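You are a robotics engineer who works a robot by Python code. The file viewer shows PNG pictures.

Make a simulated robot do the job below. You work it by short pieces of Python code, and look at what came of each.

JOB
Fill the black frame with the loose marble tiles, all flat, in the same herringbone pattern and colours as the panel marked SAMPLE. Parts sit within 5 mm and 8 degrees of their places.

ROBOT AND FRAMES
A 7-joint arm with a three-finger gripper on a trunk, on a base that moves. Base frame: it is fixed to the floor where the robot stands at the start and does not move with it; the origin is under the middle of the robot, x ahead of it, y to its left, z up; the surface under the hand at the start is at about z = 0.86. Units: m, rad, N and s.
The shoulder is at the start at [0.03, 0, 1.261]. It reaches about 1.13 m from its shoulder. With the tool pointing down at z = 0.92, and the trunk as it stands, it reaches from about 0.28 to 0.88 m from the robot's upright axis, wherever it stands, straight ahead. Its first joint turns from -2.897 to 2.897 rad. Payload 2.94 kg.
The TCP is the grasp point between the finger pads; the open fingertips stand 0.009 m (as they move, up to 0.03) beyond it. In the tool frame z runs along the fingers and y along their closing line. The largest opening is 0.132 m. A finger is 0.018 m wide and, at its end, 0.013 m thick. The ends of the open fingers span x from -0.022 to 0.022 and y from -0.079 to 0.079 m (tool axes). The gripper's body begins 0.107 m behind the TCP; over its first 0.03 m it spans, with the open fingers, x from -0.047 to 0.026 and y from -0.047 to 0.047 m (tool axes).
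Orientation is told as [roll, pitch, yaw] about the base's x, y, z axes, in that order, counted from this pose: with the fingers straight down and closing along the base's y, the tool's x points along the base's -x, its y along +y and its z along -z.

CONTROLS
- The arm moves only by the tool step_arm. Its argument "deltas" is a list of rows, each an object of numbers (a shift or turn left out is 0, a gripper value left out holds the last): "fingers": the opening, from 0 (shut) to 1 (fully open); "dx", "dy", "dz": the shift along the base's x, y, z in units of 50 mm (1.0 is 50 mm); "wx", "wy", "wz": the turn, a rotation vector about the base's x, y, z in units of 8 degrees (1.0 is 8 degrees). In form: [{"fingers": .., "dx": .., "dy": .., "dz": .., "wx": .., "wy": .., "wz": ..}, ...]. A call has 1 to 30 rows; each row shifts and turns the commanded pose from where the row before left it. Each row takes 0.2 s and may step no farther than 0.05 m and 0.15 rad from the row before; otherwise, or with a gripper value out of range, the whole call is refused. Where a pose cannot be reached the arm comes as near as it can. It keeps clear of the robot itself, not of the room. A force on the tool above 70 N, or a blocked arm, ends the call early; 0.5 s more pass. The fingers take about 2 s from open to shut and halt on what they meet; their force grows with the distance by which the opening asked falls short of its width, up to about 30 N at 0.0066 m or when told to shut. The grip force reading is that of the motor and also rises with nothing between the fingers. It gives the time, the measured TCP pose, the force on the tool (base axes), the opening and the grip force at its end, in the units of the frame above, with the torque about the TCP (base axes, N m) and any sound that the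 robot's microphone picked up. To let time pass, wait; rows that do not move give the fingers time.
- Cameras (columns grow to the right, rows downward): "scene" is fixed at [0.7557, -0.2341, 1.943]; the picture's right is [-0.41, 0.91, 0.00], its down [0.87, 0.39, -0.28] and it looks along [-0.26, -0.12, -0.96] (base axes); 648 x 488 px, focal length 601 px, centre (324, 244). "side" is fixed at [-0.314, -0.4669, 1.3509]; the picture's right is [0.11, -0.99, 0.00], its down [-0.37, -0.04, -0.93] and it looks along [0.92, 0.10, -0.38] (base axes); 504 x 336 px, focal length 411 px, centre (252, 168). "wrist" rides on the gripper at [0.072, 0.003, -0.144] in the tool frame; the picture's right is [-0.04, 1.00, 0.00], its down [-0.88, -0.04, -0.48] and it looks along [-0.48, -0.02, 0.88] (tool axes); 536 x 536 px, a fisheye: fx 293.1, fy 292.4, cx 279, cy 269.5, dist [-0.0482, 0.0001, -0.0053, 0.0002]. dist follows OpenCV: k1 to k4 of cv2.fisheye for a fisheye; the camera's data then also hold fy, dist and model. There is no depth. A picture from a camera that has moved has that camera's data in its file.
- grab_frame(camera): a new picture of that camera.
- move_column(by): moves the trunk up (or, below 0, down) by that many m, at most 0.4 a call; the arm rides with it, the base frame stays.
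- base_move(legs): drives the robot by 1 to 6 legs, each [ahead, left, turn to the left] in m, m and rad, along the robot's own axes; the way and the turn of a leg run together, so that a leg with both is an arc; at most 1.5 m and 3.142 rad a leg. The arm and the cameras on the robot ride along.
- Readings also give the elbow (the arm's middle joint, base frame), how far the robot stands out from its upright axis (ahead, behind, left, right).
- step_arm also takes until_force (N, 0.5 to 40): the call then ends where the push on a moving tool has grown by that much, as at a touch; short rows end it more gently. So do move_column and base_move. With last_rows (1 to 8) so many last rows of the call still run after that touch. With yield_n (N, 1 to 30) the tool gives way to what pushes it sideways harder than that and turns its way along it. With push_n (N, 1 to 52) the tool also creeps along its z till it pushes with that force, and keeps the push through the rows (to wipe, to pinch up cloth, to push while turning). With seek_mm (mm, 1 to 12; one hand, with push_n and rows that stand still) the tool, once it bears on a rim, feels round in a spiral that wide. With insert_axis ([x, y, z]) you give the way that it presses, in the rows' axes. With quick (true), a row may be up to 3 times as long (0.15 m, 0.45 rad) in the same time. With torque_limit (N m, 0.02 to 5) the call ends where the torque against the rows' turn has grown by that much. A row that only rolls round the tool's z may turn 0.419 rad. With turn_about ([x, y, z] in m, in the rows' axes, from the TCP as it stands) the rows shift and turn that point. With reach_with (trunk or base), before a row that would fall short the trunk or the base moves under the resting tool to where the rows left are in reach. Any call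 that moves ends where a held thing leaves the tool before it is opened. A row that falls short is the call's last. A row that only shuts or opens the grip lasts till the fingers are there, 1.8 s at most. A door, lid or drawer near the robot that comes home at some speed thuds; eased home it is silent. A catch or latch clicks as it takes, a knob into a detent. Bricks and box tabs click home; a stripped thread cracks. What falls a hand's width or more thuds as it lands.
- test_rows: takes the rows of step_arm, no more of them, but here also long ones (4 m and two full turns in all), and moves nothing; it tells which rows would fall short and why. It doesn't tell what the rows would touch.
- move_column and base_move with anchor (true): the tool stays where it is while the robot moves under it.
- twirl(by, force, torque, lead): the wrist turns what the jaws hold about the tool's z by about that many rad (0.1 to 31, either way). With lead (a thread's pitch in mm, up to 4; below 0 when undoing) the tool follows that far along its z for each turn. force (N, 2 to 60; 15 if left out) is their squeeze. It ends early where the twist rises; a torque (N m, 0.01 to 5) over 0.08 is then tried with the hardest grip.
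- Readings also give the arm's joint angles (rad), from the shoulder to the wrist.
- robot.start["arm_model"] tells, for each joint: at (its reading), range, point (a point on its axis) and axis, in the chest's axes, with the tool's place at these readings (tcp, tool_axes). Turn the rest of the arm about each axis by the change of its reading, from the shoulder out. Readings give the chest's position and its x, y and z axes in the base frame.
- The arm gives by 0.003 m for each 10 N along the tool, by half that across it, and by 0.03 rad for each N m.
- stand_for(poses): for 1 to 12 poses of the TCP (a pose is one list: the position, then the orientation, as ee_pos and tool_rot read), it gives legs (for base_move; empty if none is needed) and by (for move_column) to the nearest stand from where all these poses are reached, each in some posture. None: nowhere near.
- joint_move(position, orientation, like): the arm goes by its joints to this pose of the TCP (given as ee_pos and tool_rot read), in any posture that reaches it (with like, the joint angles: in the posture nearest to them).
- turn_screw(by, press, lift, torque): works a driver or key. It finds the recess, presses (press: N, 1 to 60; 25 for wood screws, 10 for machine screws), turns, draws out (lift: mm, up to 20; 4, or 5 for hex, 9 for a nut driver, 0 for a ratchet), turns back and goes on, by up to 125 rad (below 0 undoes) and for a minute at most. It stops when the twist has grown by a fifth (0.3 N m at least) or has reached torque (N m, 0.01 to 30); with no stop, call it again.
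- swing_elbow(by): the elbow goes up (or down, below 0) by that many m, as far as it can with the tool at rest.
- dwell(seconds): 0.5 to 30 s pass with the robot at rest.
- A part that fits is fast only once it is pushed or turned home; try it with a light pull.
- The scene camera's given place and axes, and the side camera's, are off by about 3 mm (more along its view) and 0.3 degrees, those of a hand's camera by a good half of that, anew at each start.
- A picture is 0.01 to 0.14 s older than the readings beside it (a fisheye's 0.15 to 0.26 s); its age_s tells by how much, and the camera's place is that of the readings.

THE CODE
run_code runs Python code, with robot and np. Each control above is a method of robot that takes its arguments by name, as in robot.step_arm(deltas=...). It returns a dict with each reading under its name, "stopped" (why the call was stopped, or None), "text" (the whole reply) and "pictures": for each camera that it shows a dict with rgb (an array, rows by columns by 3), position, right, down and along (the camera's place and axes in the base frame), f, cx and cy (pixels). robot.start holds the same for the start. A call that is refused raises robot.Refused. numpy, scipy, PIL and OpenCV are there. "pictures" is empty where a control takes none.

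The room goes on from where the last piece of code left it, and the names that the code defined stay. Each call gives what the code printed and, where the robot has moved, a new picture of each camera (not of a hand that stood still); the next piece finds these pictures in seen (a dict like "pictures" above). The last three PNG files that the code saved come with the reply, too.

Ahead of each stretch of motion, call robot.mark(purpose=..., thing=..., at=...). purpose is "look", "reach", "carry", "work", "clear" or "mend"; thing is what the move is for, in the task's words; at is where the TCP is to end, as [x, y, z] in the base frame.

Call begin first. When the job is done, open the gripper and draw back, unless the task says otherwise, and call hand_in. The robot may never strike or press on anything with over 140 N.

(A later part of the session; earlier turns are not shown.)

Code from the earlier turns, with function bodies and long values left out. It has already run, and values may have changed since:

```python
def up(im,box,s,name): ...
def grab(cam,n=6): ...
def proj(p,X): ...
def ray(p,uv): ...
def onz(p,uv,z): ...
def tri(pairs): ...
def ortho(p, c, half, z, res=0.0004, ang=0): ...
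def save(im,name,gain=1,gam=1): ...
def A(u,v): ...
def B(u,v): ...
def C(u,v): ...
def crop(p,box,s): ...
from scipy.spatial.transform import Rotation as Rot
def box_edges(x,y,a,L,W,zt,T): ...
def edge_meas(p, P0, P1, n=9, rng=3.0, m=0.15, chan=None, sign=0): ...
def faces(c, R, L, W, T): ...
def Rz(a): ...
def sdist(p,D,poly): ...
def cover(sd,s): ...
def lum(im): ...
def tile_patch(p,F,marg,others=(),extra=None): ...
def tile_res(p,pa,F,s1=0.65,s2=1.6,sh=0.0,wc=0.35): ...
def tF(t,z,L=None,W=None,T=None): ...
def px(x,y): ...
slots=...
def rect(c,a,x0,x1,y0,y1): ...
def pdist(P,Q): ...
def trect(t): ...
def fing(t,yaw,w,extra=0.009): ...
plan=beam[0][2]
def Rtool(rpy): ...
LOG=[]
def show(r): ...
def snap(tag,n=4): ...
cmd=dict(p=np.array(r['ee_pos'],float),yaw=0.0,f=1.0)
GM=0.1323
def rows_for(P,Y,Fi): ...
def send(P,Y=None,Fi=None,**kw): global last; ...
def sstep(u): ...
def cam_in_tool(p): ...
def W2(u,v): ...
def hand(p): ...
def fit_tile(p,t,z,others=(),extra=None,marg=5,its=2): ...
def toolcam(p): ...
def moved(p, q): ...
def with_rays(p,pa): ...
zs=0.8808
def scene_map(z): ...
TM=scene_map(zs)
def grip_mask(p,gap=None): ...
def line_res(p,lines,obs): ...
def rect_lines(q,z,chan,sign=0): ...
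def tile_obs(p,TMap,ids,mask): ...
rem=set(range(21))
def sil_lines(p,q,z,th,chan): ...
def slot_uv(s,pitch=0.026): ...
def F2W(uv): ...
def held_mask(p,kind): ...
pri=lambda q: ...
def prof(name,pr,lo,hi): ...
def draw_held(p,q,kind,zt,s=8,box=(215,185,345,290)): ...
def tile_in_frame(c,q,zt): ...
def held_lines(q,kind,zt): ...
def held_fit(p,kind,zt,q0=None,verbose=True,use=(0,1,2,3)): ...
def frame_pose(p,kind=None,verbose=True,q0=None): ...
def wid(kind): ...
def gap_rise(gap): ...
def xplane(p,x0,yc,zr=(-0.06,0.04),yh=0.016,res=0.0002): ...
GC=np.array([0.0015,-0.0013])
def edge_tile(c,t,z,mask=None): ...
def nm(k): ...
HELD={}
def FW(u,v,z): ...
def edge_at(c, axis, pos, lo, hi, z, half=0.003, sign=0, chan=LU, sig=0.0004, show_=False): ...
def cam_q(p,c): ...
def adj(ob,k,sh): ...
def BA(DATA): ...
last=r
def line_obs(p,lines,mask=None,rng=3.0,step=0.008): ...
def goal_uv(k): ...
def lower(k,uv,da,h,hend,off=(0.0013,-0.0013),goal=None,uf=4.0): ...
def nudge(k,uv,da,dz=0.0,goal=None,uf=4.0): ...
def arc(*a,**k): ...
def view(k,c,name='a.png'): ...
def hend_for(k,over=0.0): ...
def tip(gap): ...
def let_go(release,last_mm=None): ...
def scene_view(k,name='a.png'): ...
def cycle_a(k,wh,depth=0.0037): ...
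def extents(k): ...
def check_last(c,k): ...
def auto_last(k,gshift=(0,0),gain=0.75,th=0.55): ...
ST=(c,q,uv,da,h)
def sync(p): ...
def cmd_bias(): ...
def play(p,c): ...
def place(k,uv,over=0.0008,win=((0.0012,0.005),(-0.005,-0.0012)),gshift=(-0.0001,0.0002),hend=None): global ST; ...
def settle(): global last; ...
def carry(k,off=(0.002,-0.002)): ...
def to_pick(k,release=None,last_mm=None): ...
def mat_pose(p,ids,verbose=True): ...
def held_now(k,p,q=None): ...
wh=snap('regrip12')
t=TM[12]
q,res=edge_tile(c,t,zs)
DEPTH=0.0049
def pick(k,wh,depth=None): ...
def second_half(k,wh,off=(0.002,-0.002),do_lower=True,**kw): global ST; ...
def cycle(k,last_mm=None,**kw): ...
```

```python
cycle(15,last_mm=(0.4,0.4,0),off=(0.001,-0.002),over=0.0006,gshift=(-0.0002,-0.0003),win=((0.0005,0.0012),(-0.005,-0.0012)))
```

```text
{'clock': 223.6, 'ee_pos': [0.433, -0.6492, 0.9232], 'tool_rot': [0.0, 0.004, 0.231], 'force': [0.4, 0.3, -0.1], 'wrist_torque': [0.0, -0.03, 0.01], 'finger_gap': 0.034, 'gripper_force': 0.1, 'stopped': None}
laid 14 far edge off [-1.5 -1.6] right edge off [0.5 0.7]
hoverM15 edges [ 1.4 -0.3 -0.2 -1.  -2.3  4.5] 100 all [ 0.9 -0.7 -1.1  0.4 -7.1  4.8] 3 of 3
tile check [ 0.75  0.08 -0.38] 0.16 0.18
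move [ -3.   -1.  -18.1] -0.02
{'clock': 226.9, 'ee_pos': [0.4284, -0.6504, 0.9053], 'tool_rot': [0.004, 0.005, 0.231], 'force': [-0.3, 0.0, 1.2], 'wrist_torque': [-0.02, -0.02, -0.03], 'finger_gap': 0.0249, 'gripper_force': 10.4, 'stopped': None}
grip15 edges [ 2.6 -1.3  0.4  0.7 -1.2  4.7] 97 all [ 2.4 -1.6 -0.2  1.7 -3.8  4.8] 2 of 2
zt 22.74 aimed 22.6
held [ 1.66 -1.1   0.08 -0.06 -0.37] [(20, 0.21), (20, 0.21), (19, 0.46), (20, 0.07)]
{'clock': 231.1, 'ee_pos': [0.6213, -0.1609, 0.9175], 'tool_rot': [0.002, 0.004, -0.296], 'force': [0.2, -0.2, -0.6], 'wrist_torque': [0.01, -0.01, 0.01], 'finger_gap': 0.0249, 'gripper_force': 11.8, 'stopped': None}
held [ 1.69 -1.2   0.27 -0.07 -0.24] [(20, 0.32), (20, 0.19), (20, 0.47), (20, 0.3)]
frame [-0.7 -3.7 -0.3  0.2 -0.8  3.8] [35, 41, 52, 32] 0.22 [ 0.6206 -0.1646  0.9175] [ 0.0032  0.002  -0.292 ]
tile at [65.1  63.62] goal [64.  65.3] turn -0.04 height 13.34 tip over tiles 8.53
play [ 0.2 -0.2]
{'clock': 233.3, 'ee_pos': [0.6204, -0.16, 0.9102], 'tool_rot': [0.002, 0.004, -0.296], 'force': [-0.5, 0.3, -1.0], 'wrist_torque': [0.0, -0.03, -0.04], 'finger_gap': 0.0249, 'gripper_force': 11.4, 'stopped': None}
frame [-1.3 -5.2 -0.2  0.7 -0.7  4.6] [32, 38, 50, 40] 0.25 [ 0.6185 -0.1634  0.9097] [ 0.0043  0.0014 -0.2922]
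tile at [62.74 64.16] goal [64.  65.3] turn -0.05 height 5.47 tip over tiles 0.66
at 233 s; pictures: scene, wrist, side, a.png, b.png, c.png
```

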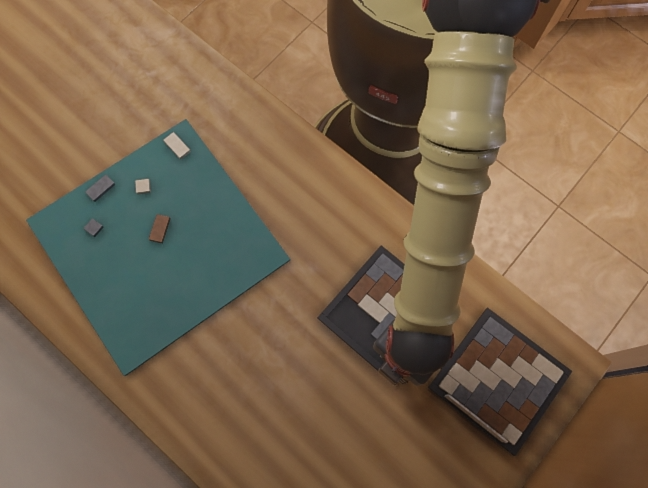

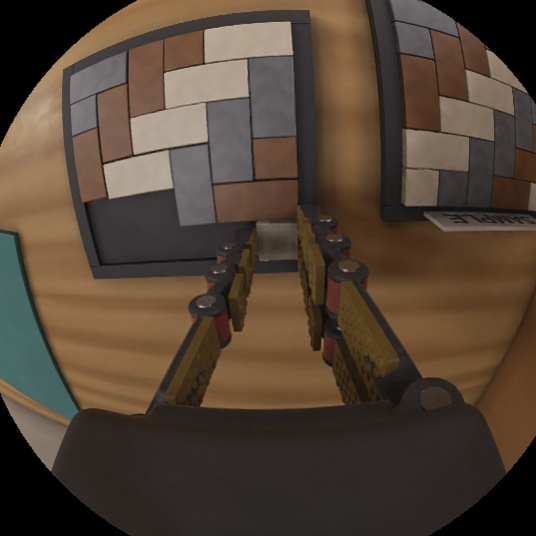

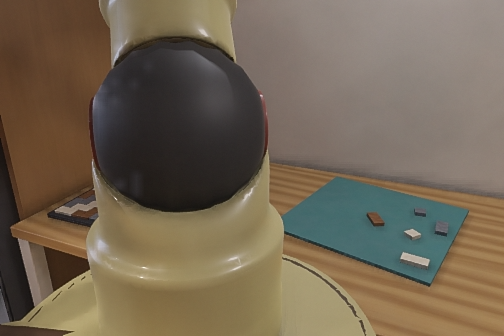

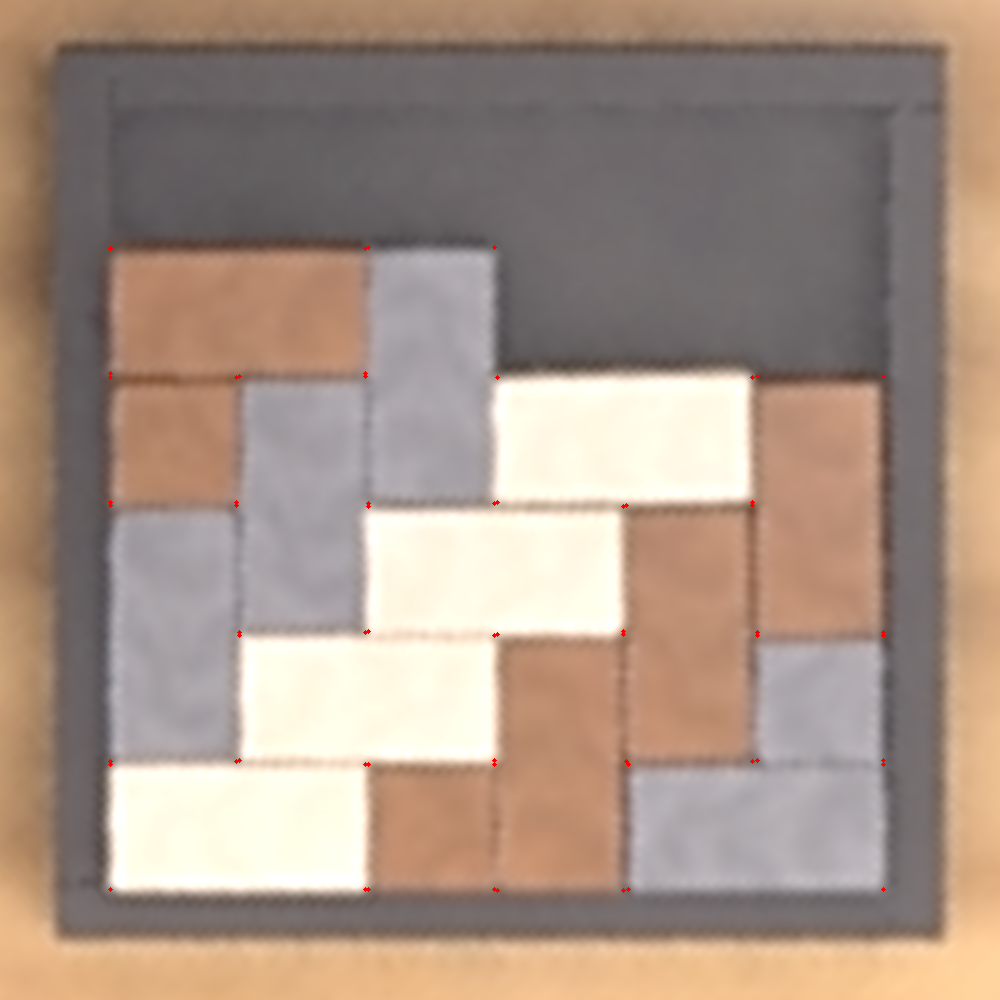

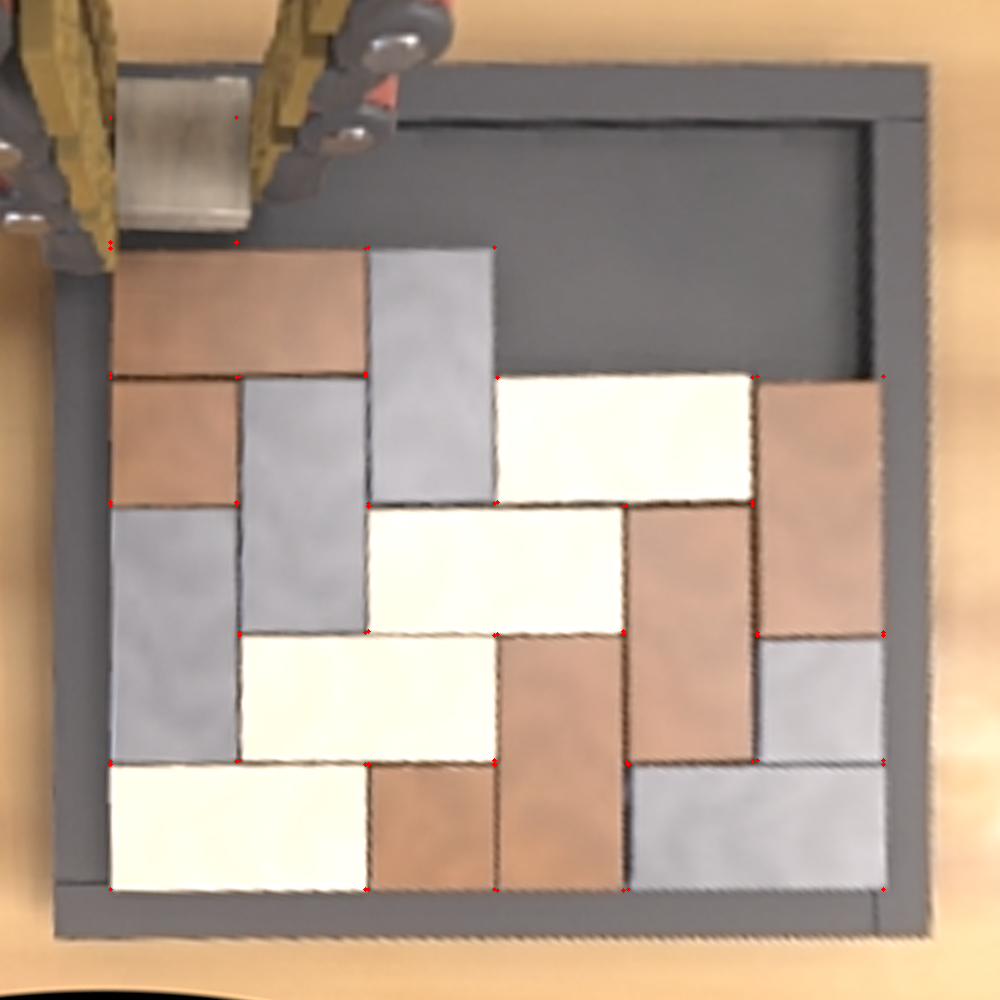

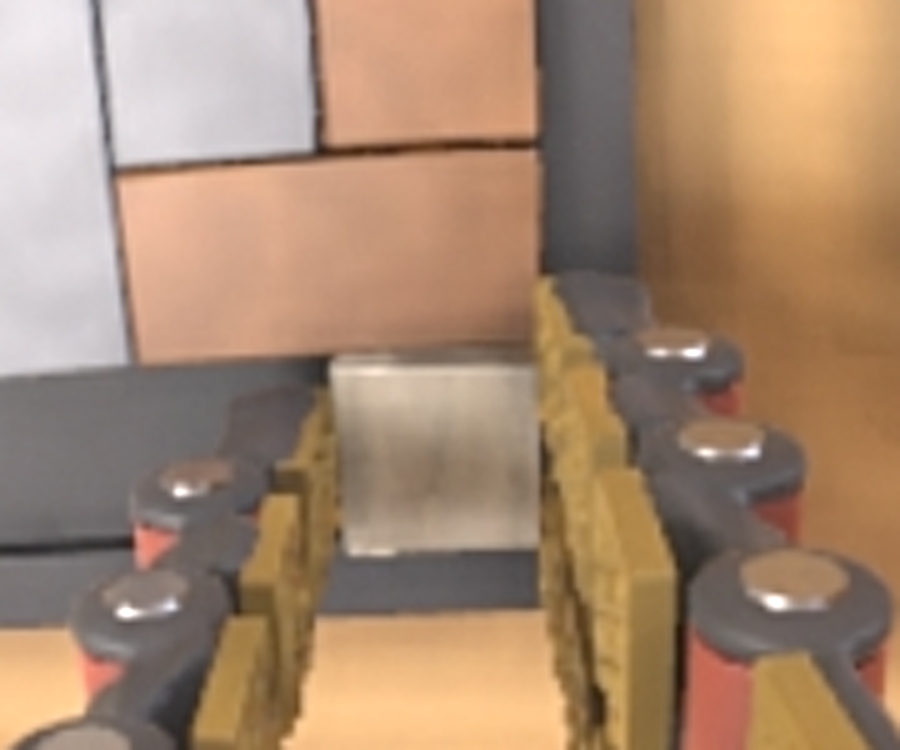

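```python
cycle(16,last_mm=(0.9,0.8,0),off=(0.001,-0.002),over=0.0006,gshift=(0.0001,0.0002),win=((0.0007,0.0014),(-0.005,-0.0018)))
```

```text
{'clock': 238.8, 'ee_pos': [0.5681, -0.6562, 0.9235], 'tool_rot': [0.001, 0.004, -1.372], 'force': [0.4, 1.2, -0.3], 'wrist_torque': [0.03, -0.01, 0.02], 'finger_gap': 0.0602, 'gripper_force': 0.0, 'stopped': None}
laid 15 far edge off [1.4 1.4] right edge off [-1.5 -1.5]
hoverM16 edges [-0.2 -4.4 -0.5 -0.2  0.6  4.5] 89 all [ 0.2 -4.7 -0.4  0.8  1.9  4.8] 3 of 3
tile check [ 0.22 -0.33 -0.06] -0.04 0.17
move [  0.8   0.8 -19.5] -0.2
{'clock': 241.4, 'ee_pos': [0.5687, -0.6553, 0.9041], 'tool_rot': [-0.001, -0.002, -1.381], 'force': [0.7, 0.4, 0.7], 'wrist_torque': [-0.02, 0.02, 0.0], 'finger_gap': 0.0508, 'gripper_force': 8.2, 'stopped': None}
grip16 edges [-1.2 -4.4 -1.1 -0.9  0.6  5. ] 66 all [-0.8 -4.6 -1.   0.2  1.9  5.5] 2 of 2
zt 22.93 aimed 22.9
held [ 1.86 -1.26 -0.39 -0.15  0.79] [(20, 0.22), (20, 0.32), (15, 0.67), (15, 0.56)]
{'clock': 245.8, 'ee_pos': [0.6114, -0.1976, 0.9159], 'tool_rot': [0.001, 0.002, -0.298], 'force': [0.1, 0.4, 0.3], 'wrist_torque': [0.01, -0.04, -0.01], 'finger_gap': 0.0508, 'gripper_force': 9.4, 'stopped': None}
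held [ 1.87 -1.12  0.07  0.06  0.42] [(20, 0.4), (20, 0.21), (17, 0.37), (18, 0.55)]
frame [-0.2 -4.7  0.4 -0.3 -0.9  4.7] [50, 53, 58, 12] 0.15 [ 0.6095 -0.2016  0.9168] [ 0.0012 -0.     -0.294 ]
tile at [65.02 25.  ] goal [64.  26.6] turn -0.09 height 12.34 tip over tiles 7.46
play [-0.6 -0.4]
{'clock': 247.8, 'ee_pos': [0.6102, -0.1969, 0.9109], 'tool_rot': [0.0, 0.002, -0.298], 'force': [-0.5, -1.0, 0.7], 'wrist_torque': [-0.04, -0.01, 0.0], 'finger_gap': 0.0508, 'gripper_force': 9.7, 'stopped': None}
frame [-1.3 -4.4  0.3  0.3 -1.7  5.3] [49, 51, 57, 30] 0.16 [ 0.6087 -0.1989  0.9118] [ 1.000e-04 -5.000e-04 -2.942e-01]
tile at [63.51 27.31] goal [64.  26.6] turn -0.1 height 7.38 tip over tiles 2.5
at 248 s; pictures: scene, wrist, side, a.png, b.png, c.png
```

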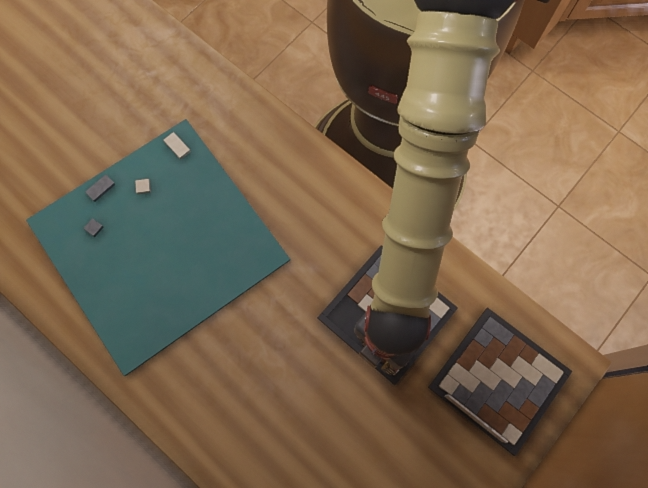

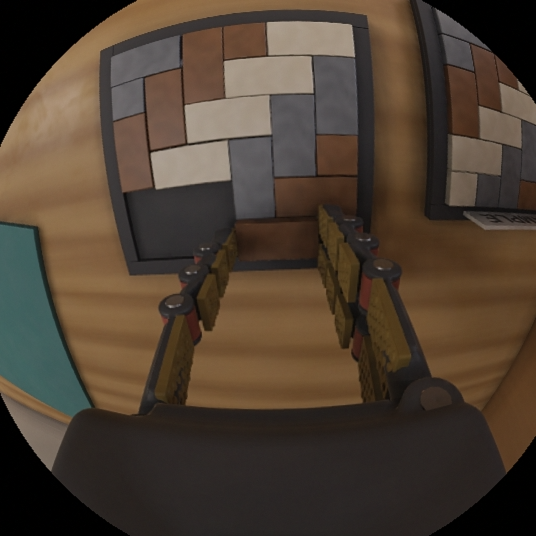

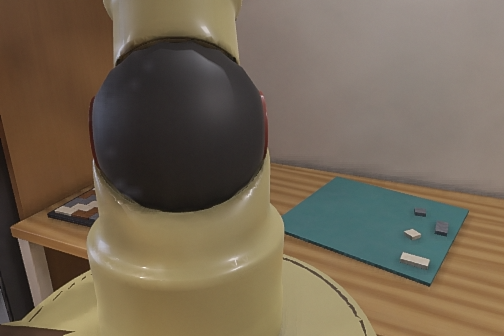

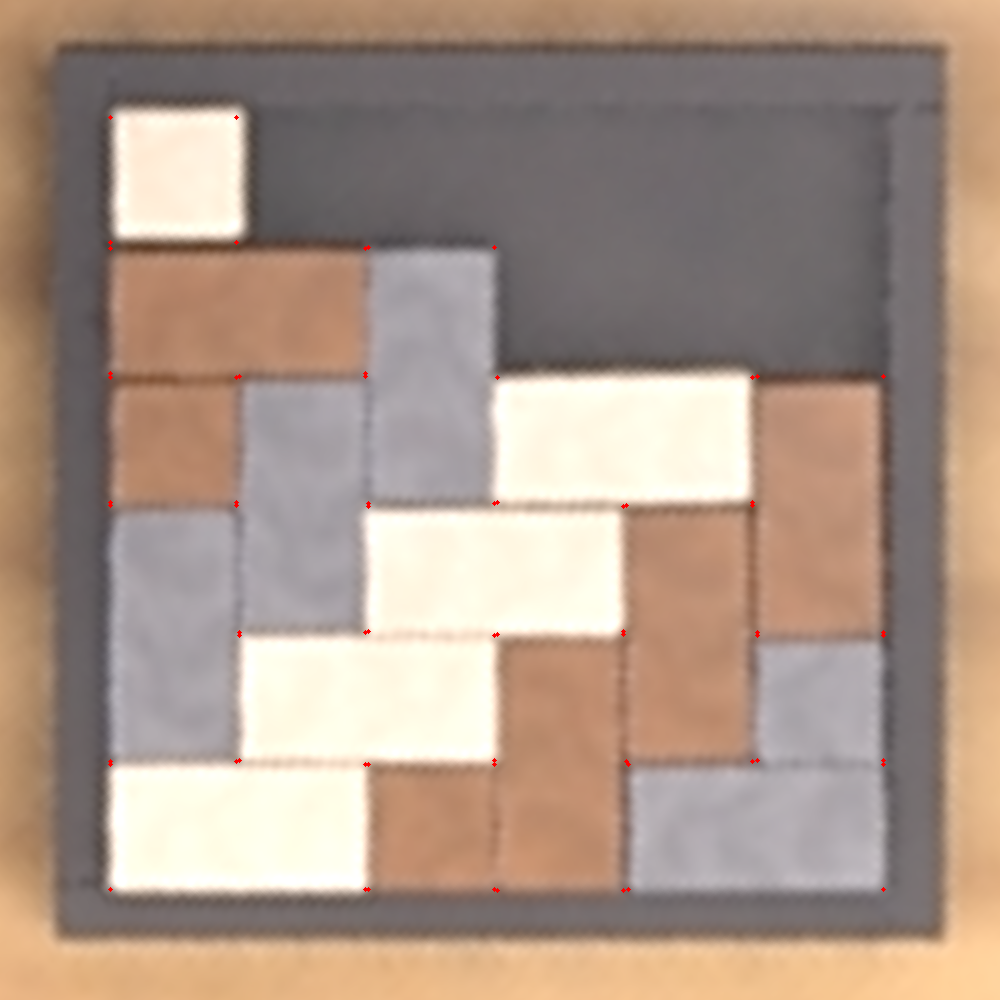

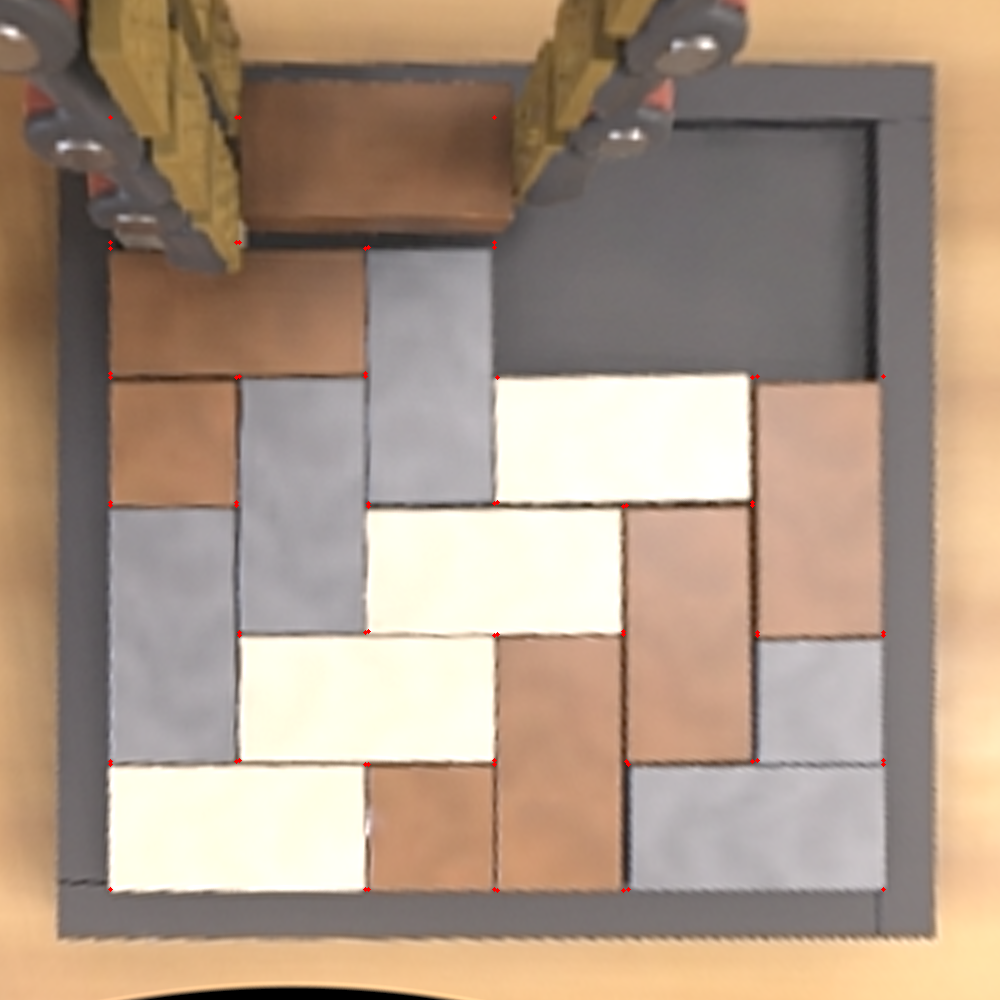

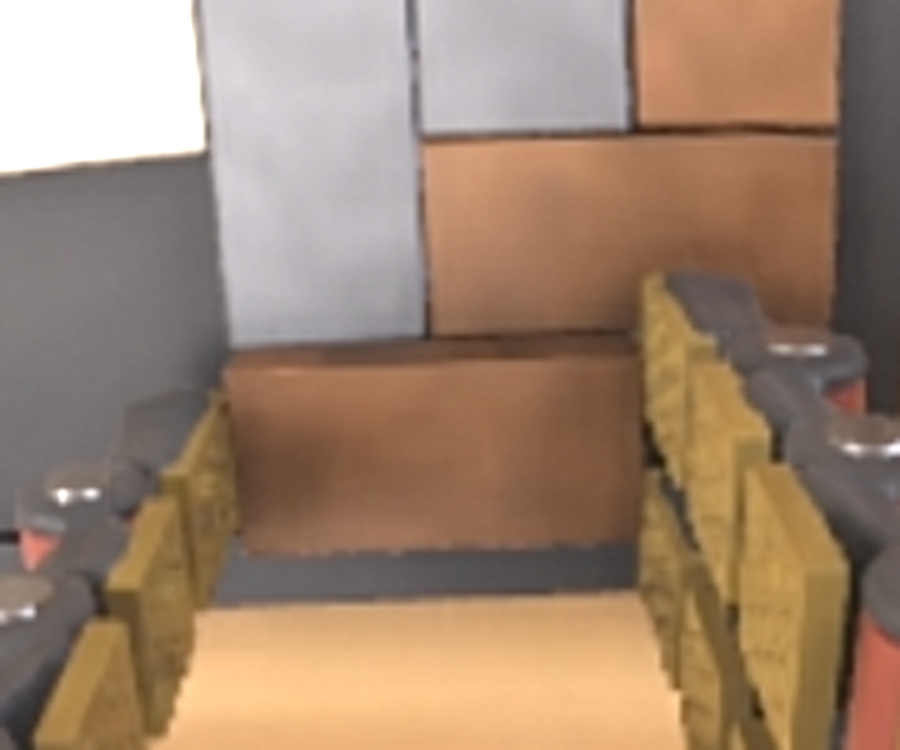

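```python
print(last['text'])
for p in LOG[-7:]: print(p['tag'],p['cmd'].round(4),p['ee'],hand(p)[0].round(4))
rel=[p for p in LOG if p['tag']=='released'][-1]
save(crop(rel,(200,170,360,300),7),'a.png',2.0,0.85)
settle(); show(last); wd=snap('down16b',6); c,q,uv,da,h=held_now(16,wd,ST[1]); ST=(c,q,uv,da,h)
save(crop(wd,(220,180,400,300),7),'b.png',2.2,0.85)
hf=[p for p in LOG if p['tag']=='hoverF16'][-1]; save(crop(hf,(220,160,400,280),7),'c.png',2.2,0.85)
```

```text
clock: 247.8
ee_pos: [0.6102, -0.1969, 0.9109]
tool_rot: [0.0, 0.002, -0.298]
force: [-0.5, -1.0, 0.7]
mean force: [-0.49, -0.87, -0.07]
wrist_torque: [-0.04, -0.01, 0.0]
finger_gap: 0.0508
gripper_force: 9.7
joint angles: [-0.281, 0.667, 0.553, 1.225, 0.002, 0.691, 0.576]
elbow: [0.3184, -0.2805, 1.4746]
joints allow a turn about the tool's z of: [2.443, -3.491]
trunk travel left (down, up): [-0.325, 0.215]
robot x, y, heading: [-0.0616, -0.3796, -0.002]
stands out: [0.732, 0.278, 0.275, 0.27]
chest position: [-0.0523, -0.379, 1.2606]
chest axes: [[1.0, -0.0012, -0.0059], [0.0012, 1.0, -0.0023], [0.0059, 0.0023, 1.0]]
hoverF15 [ 0.6221 -0.1606  0.9175] [ 0.6213 -0.1608  0.9175] [ 0.6212 -0.161   0.9178]
down15 [ 0.621  -0.1585  0.9096] [ 0.6204 -0.16    0.9102] [ 0.6198 -0.1583  0.9099]
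released [ 0.6221 -0.158   0.9096] [ 0.6222 -0.1593  0.9091] [ 0.6206 -0.1577  0.9095]
hoverM16 [ 0.5703 -0.655   0.9234] [ 0.568  -0.6564  0.9235] [ 0.567  -0.6536  0.9236]
grip16 [ 0.5711 -0.6542  0.9039] [ 0.5687 -0.6553  0.9041] [ 0.5699 -0.6533  0.9047]
hoverF16 [ 0.6113 -0.1976  0.9175] [ 0.609  -0.1987  0.9155] [ 0.6098 -0.1968  0.9163]
down16 [ 0.611  -0.1953  0.9106] [ 0.6102 -0.1969  0.9109] [ 0.61   -0.1945  0.9115]
{'clock': 248.3, 'ee_pos': [0.6102, -0.1969, 0.9109], 'tool_rot': [0.0, 0.002, -0.298], 'force': [0.2, -0.6, -0.6], 'wrist_torque': [-0.02, 0.03, 0.02], 'finger_gap': 0.0508, 'gripper_force': 8.7, 'stopped': None}
frame [-1.2 -4.4  0.2  0.3 -1.2  5.4] [48, 51, 57, 30] 0.16 [ 0.6088 -0.1989  0.9117] [-4.000e-04  1.000e-04 -2.939e-01]
tile at [63.56 27.32] goal [64.  26.6] turn -0.09 height 7.33 tip over tiles 2.45
at 248 s; pictures: scene, wrist, side, a.png, b.png, c.png
```

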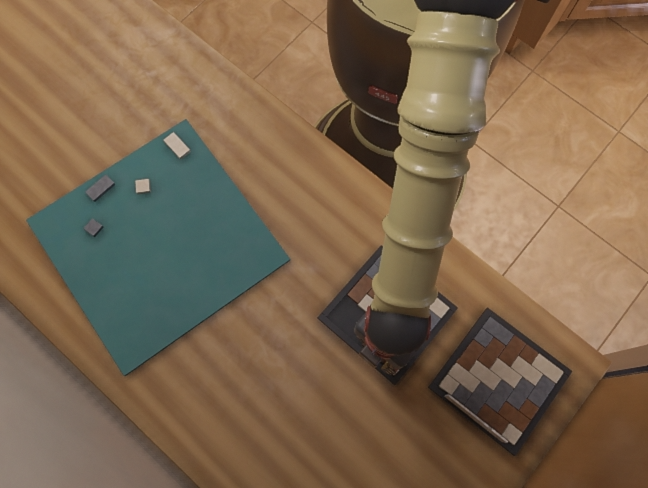

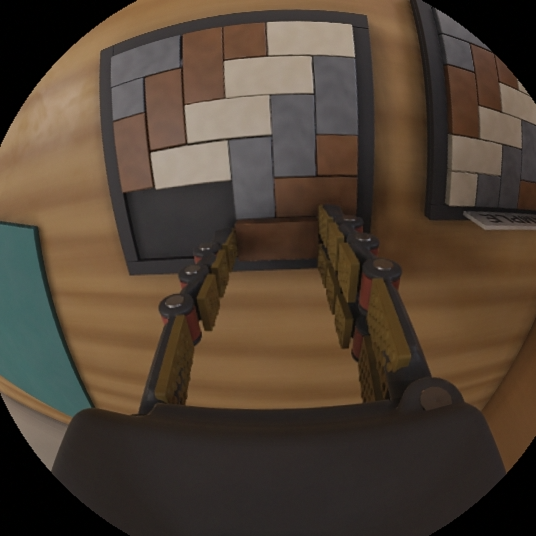

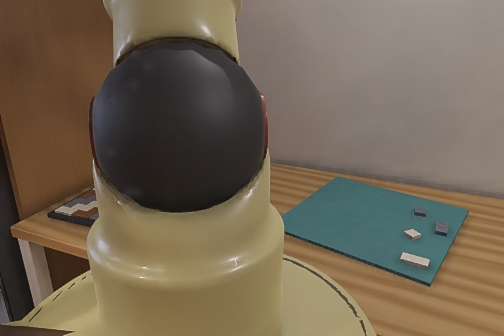

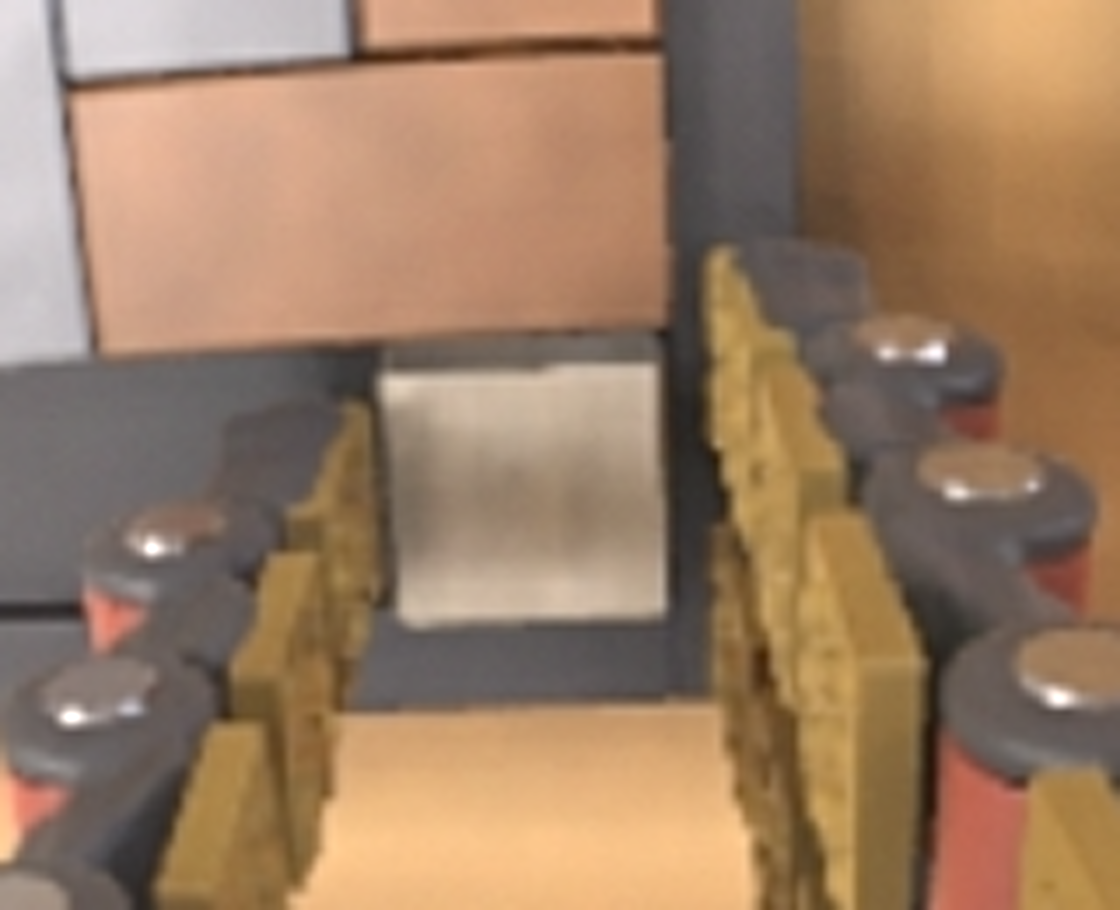

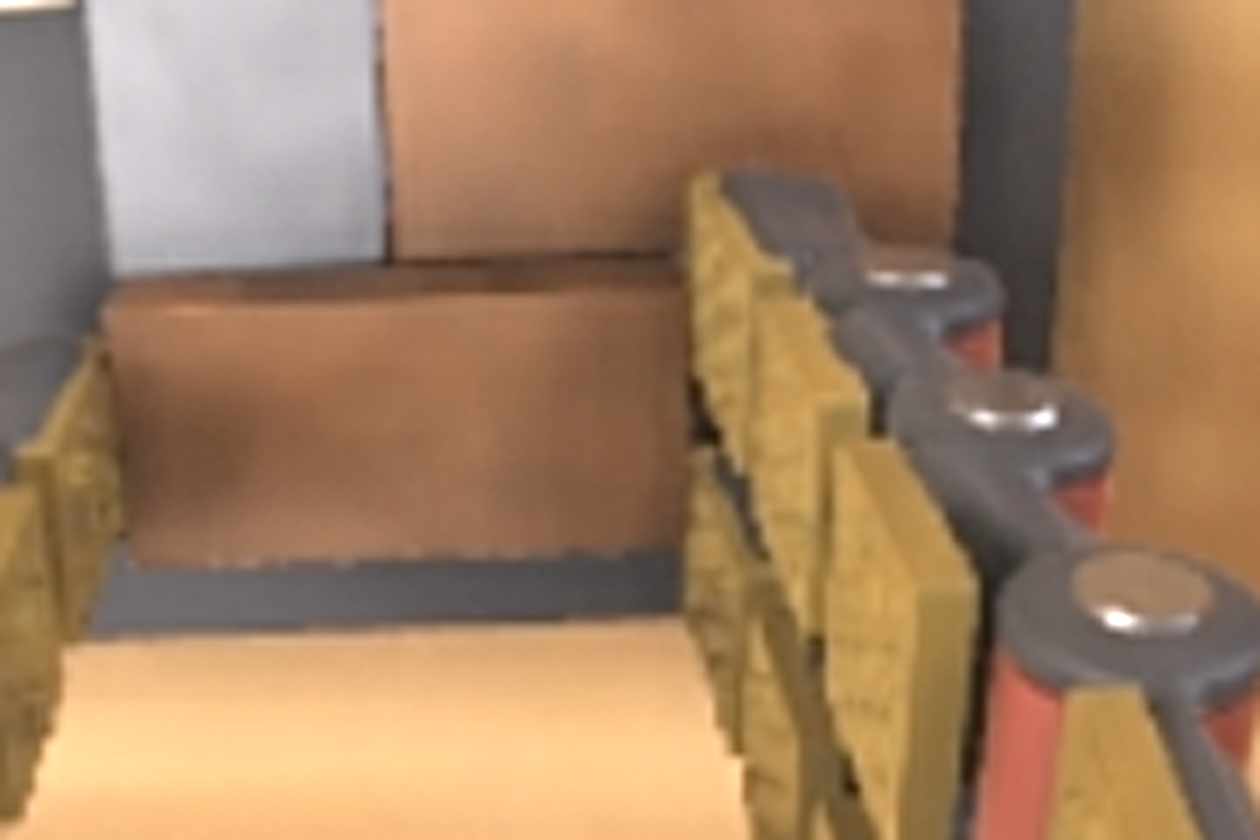

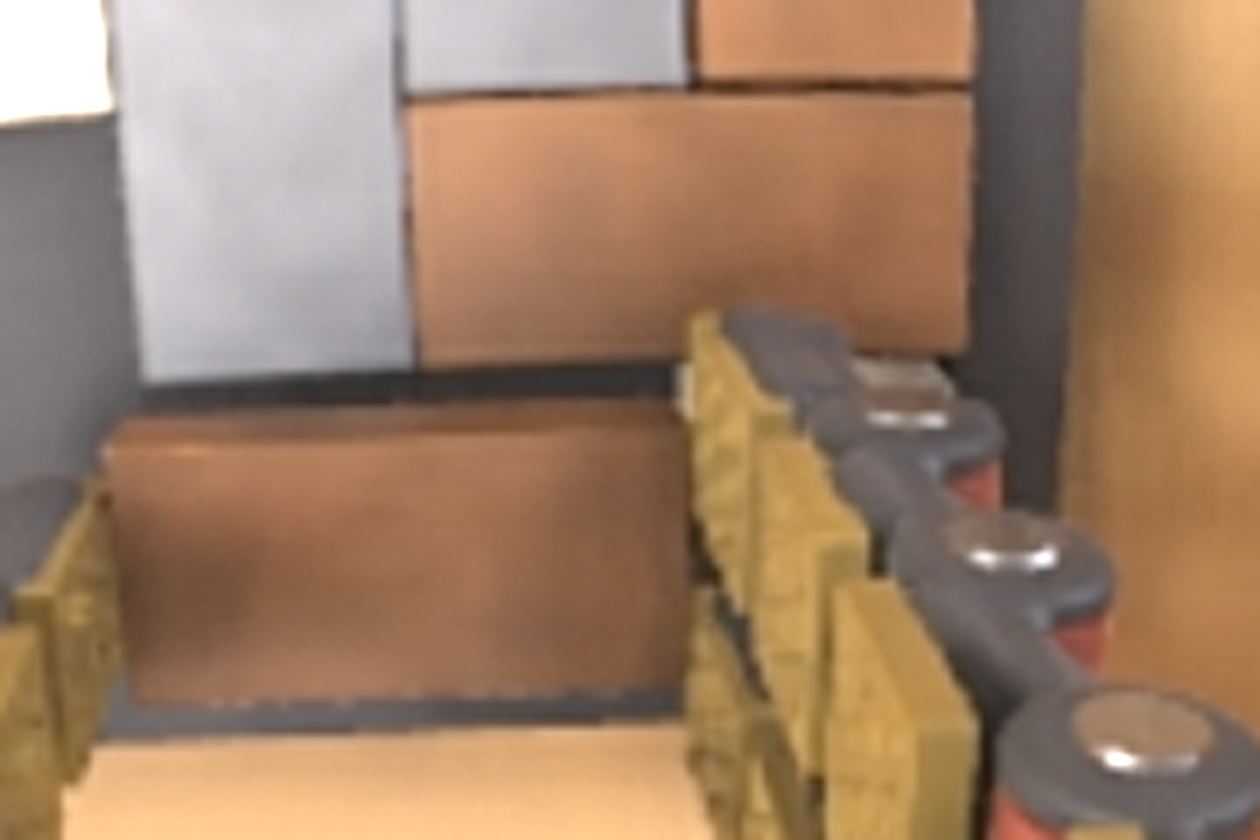

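```python
cycle(17,last_mm=(0.2,-0.6,-1.8),off=(0.001,-0.002),over=0.0006,gshift=(0.0001,0.0001),win=((0.0008,0.0014),(-0.005,-0.0018)))
```

```text
{'clock': 253.8, 'ee_pos': [0.5439, -0.7952, 0.9228], 'tool_rot': [0.001, 0.0, -0.367], 'force': [0.2, -0.6, 0.0], 'wrist_torque': [0.01, 0.01, -0.01], 'finger_gap': 0.0337, 'gripper_force': 0.0, 'stopped': None}
laid 16 far edge off [-1.3 -1.3] right edge off [0.1 0.1]
hoverM17 edges [ 1.  -1.  -1.9 -2.4  1.   5.7] 47 all [ 0.5 -1.1 -2.7 -3.5 -3.6  6. ] 1 of 2
tile check [0.9  0.29 0.16] -0.03 0.35
move [ -1.8  -1.9 -17.4] -0.02
{'clock': 256.0, 'ee_pos': [0.5418, -0.7961, 0.9046], 'tool_rot': [0.004, 0.005, -0.367], 'force': [0.6, -0.4, 0.1], 'wrist_torque': [-0.02, 0.01, 0.01], 'finger_gap': 0.0254, 'gripper_force': 11.0, 'stopped': None}
grip17 edges [ 0.7 -3.  -1.3 -1.2 -0.3  3.9] 43 all [ 0.1 -3.  -2.3 -3.5 -6.6  4.1] 1 of 1
zt 22.22 aimed 22.6
held [ 1.44 -0.92 -0.14 -0.77 -0.06] [(20, 0.27), (20, 0.25), (17, 0.41), (19, 0.49)]
{'clock': 260.9, 'ee_pos': [0.5852, -0.2294, 0.9179], 'tool_rot': [0.0, 0.003, -0.298], 'force': [0.8, -1.3, -0.6], 'wrist_torque': [0.01, -0.01, -0.01], 'finger_gap': 0.0254, 'gripper_force': 11.3, 'stopped': None}
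held [ 1.32 -1.02 -0.12 -0.37  0.18] [(20, 0.28), (20, 0.15), (19, 0.51), (19, 0.6)]
frame [-0.3 -3.8 -0.1 -0.5 -1.6  5.1] [59, 59, 59, 8] 0.14 [ 0.5852 -0.2343  0.9168] [ 0.0003  0.0021 -0.2928]
tile at [ 51.7 -13.3] goal [ 51.1 -12.1] turn 0.03 height 12.99 tip over tiles 7.84
play [ 0.9 -1. ]
{'clock': 262.9, 'ee_pos': [0.586, -0.2295, 0.9093], 'tool_rot': [0.0, 0.003, -0.298], 'force': [-0.3, 0.3, -0.9], 'wrist_torque': [-0.01, 0.0, 0.0], 'finger_gap': 0.0254, 'gripper_force': 11.0, 'stopped': None}
frame [-0.2 -4.2 -0.9 -0.5 -1.3  5.3] [59, 59, 59, 18] 0.16 [ 0.5849 -0.2324  0.9097] [-0.0009  0.0018 -0.2926]
tile at [ 50.91 -11.66] goal [ 51.1 -12.1] turn 0.04 height 5.84 tip over tiles 0.69
at 263 s; pictures: scene, wrist, side, a.png, b.png, c.png
```

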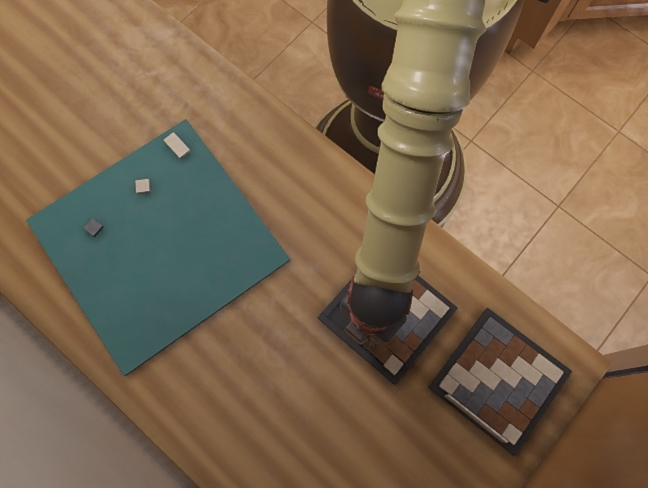

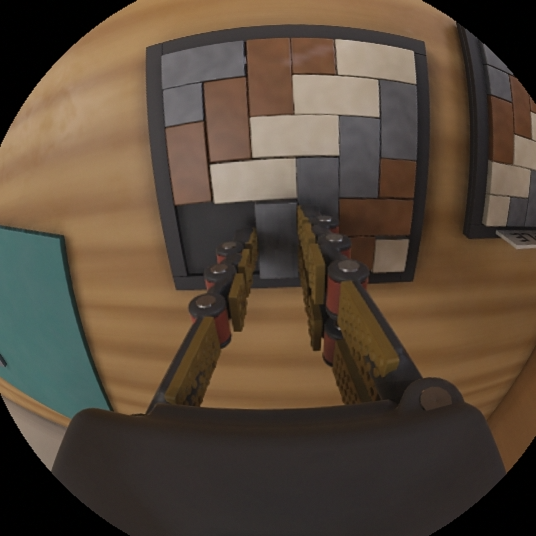

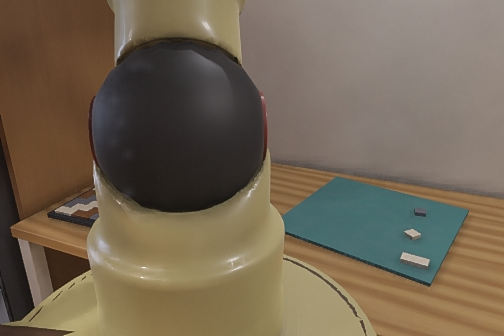

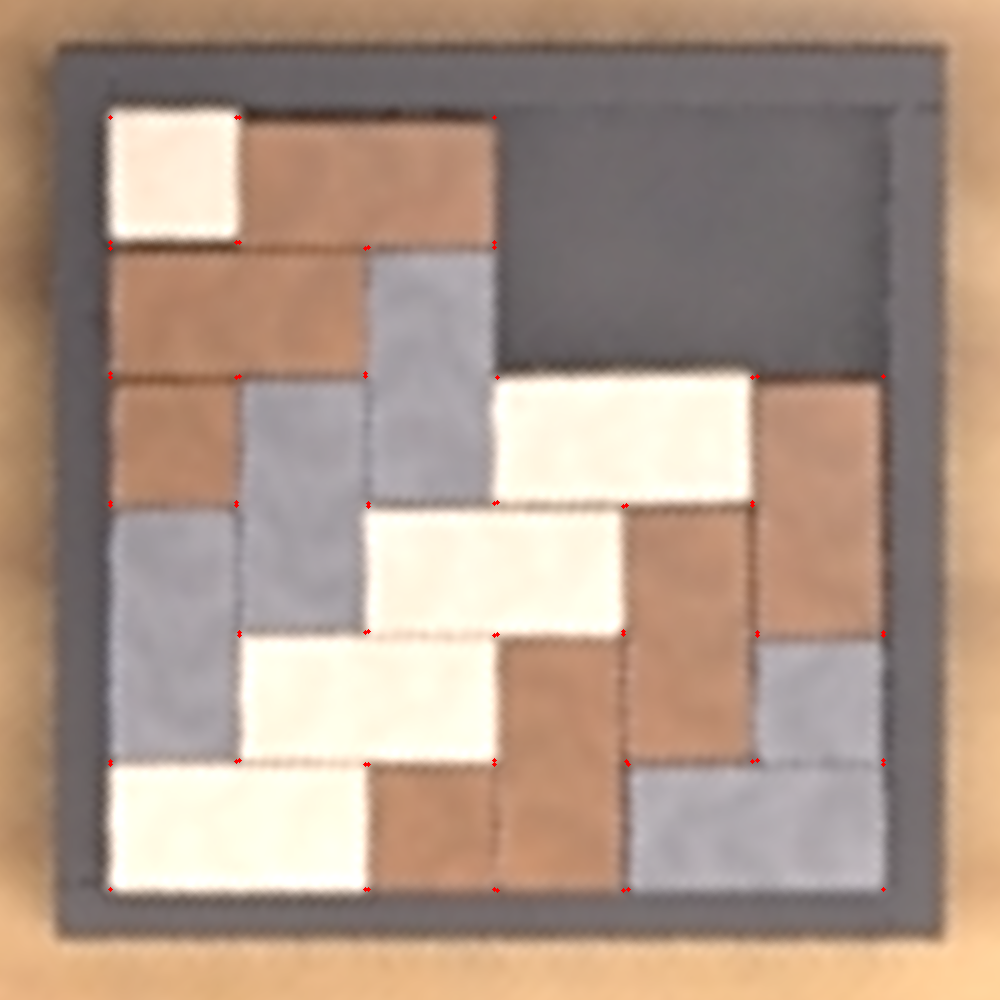

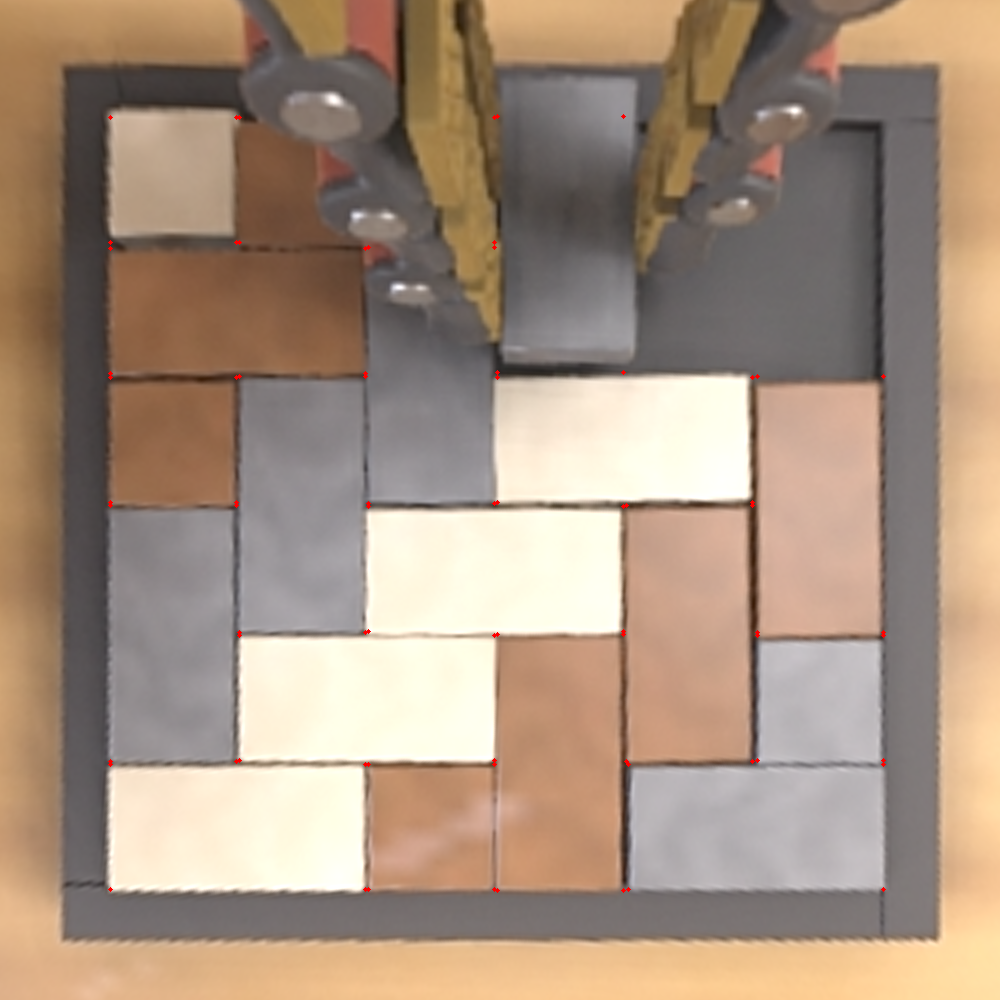

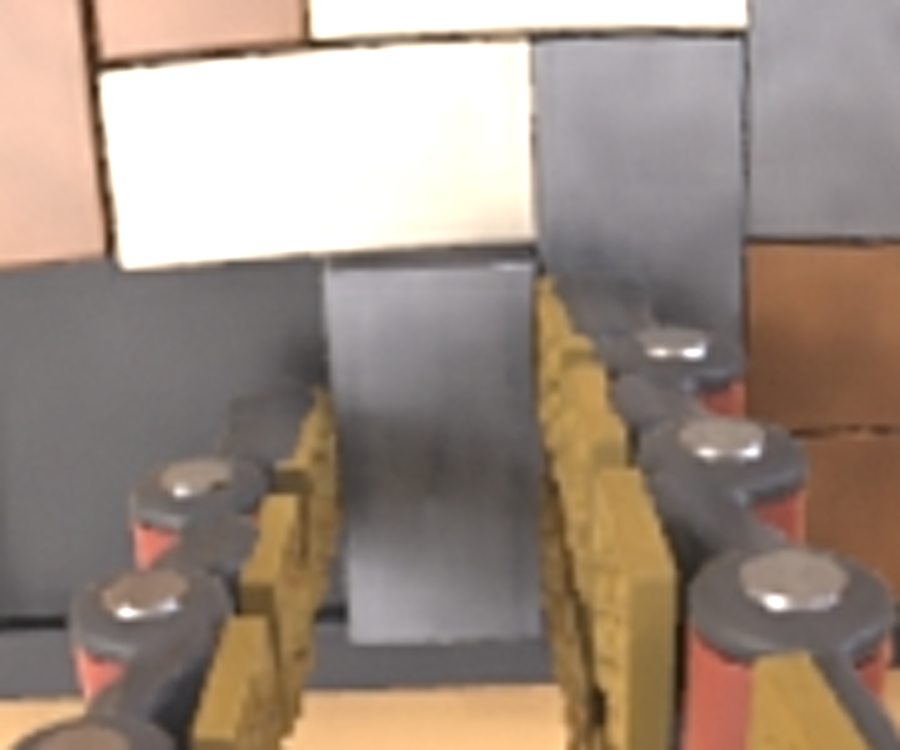

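```python
cycle(18,off=(0.002,-0.001),over=0.0005,gshift=(-0.0001,0.0002),win=((0.0015,0.005),(-0.0012,-0.0005)))
```

```text
{'clock': 267.8, 'ee_pos': [0.4069, -0.7049, 0.9214], 'tool_rot': [-0.002, 0.003, -0.41], 'force': [-0.3, -0.3, 0.9], 'wrist_torque': [0.0, 0.02, 0.02], 'finger_gap': 0.0602, 'gripper_force': 0.0, 'stopped': None}
laid 17 far edge off [-0.3 -0.2] right edge off [0.5 0.7]
hoverM18 edges [ 1.6 -1.9 -2.1 -0.6 -0.1  5.3] 77 all [ 1.5 -2.3 -2.4  0.5 -1.   6. ] 2 of 2
tile check [ 0.94  0.26 -0.13] 0.12 0.14
move [ -2.7   1.4 -17.2] -0.16
{'clock': 270.0, 'ee_pos': [0.4034, -0.7034, 0.9036], 'tool_rot': [-0.002, 0.005, -0.41], 'force': [1.1, 0.1, -0.6], 'wrist_torque': [0.03, 0.0, 0.04], 'finger_gap': 0.0508, 'gripper_force': 11.8, 'stopped': None}
grip18 edges [ 0.9 -1.8 -1.3  0.1 -1.5  4. ] 59 all [ 0.8 -2.  -1.2 -0.1 -1.8  3.8] 1 of 1
zt 22.81 aimed 22.9
held [ 1.18 -1.18  0.16 -0.18 -0.75] [(20, 0.2), (20, 0.16), (20, 0.41), (20, 0.35)]
{'clock': 274.4, 'ee_pos': [0.5622, -0.2648, 0.9175], 'tool_rot': [0.004, 0.003, -0.297], 'force': [0.5, -0.1, 0.1], 'wrist_torque': [0.02, -0.01, 0.01], 'finger_gap': 0.0508, 'gripper_force': 11.1, 'stopped': None}
held [ 1.22 -1.17  0.23 -0.1  -0.59] [(20, 0.23), (20, 0.19), (20, 0.26), (20, 0.39)]
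frame [-0.7 -3.6  0.4 -1.8 -0.9  4.7] [59, 59, 40, 31] 0.16 [ 0.5626 -0.2675  0.9175] [ 0.0015  0.0007 -0.2918]
tile at [ 39.75 -51.67] goal [ 37.8 -51.2] turn -0.02 height 13.11 tip over tiles 8.16
play [-0.2 -0.9]
{'clock': 276.5, 'ee_pos': [0.561, -0.2627, 0.91], 'tool_rot': [0.002, 0.003, -0.297], 'force': [0.3, 0.7, -0.7], 'wrist_torque': [0.03, -0.02, -0.01], 'finger_gap': 0.0508, 'gripper_force': 10.6, 'stopped': None}
frame [-0.5 -3.2  0.3 -2.7 -2.8  6.5] [59, 59, 39, 29] 0.15 [ 0.5609 -0.2656  0.9104] [ 0.0011  0.0005 -0.2919]
tile at [ 37.65 -50.37] goal [ 37.8 -51.2] turn -0.03 height 6.08 tip over tiles 1.13
at 277 s; pictures: scene, wrist, side, a.png, b.png, c.png
```

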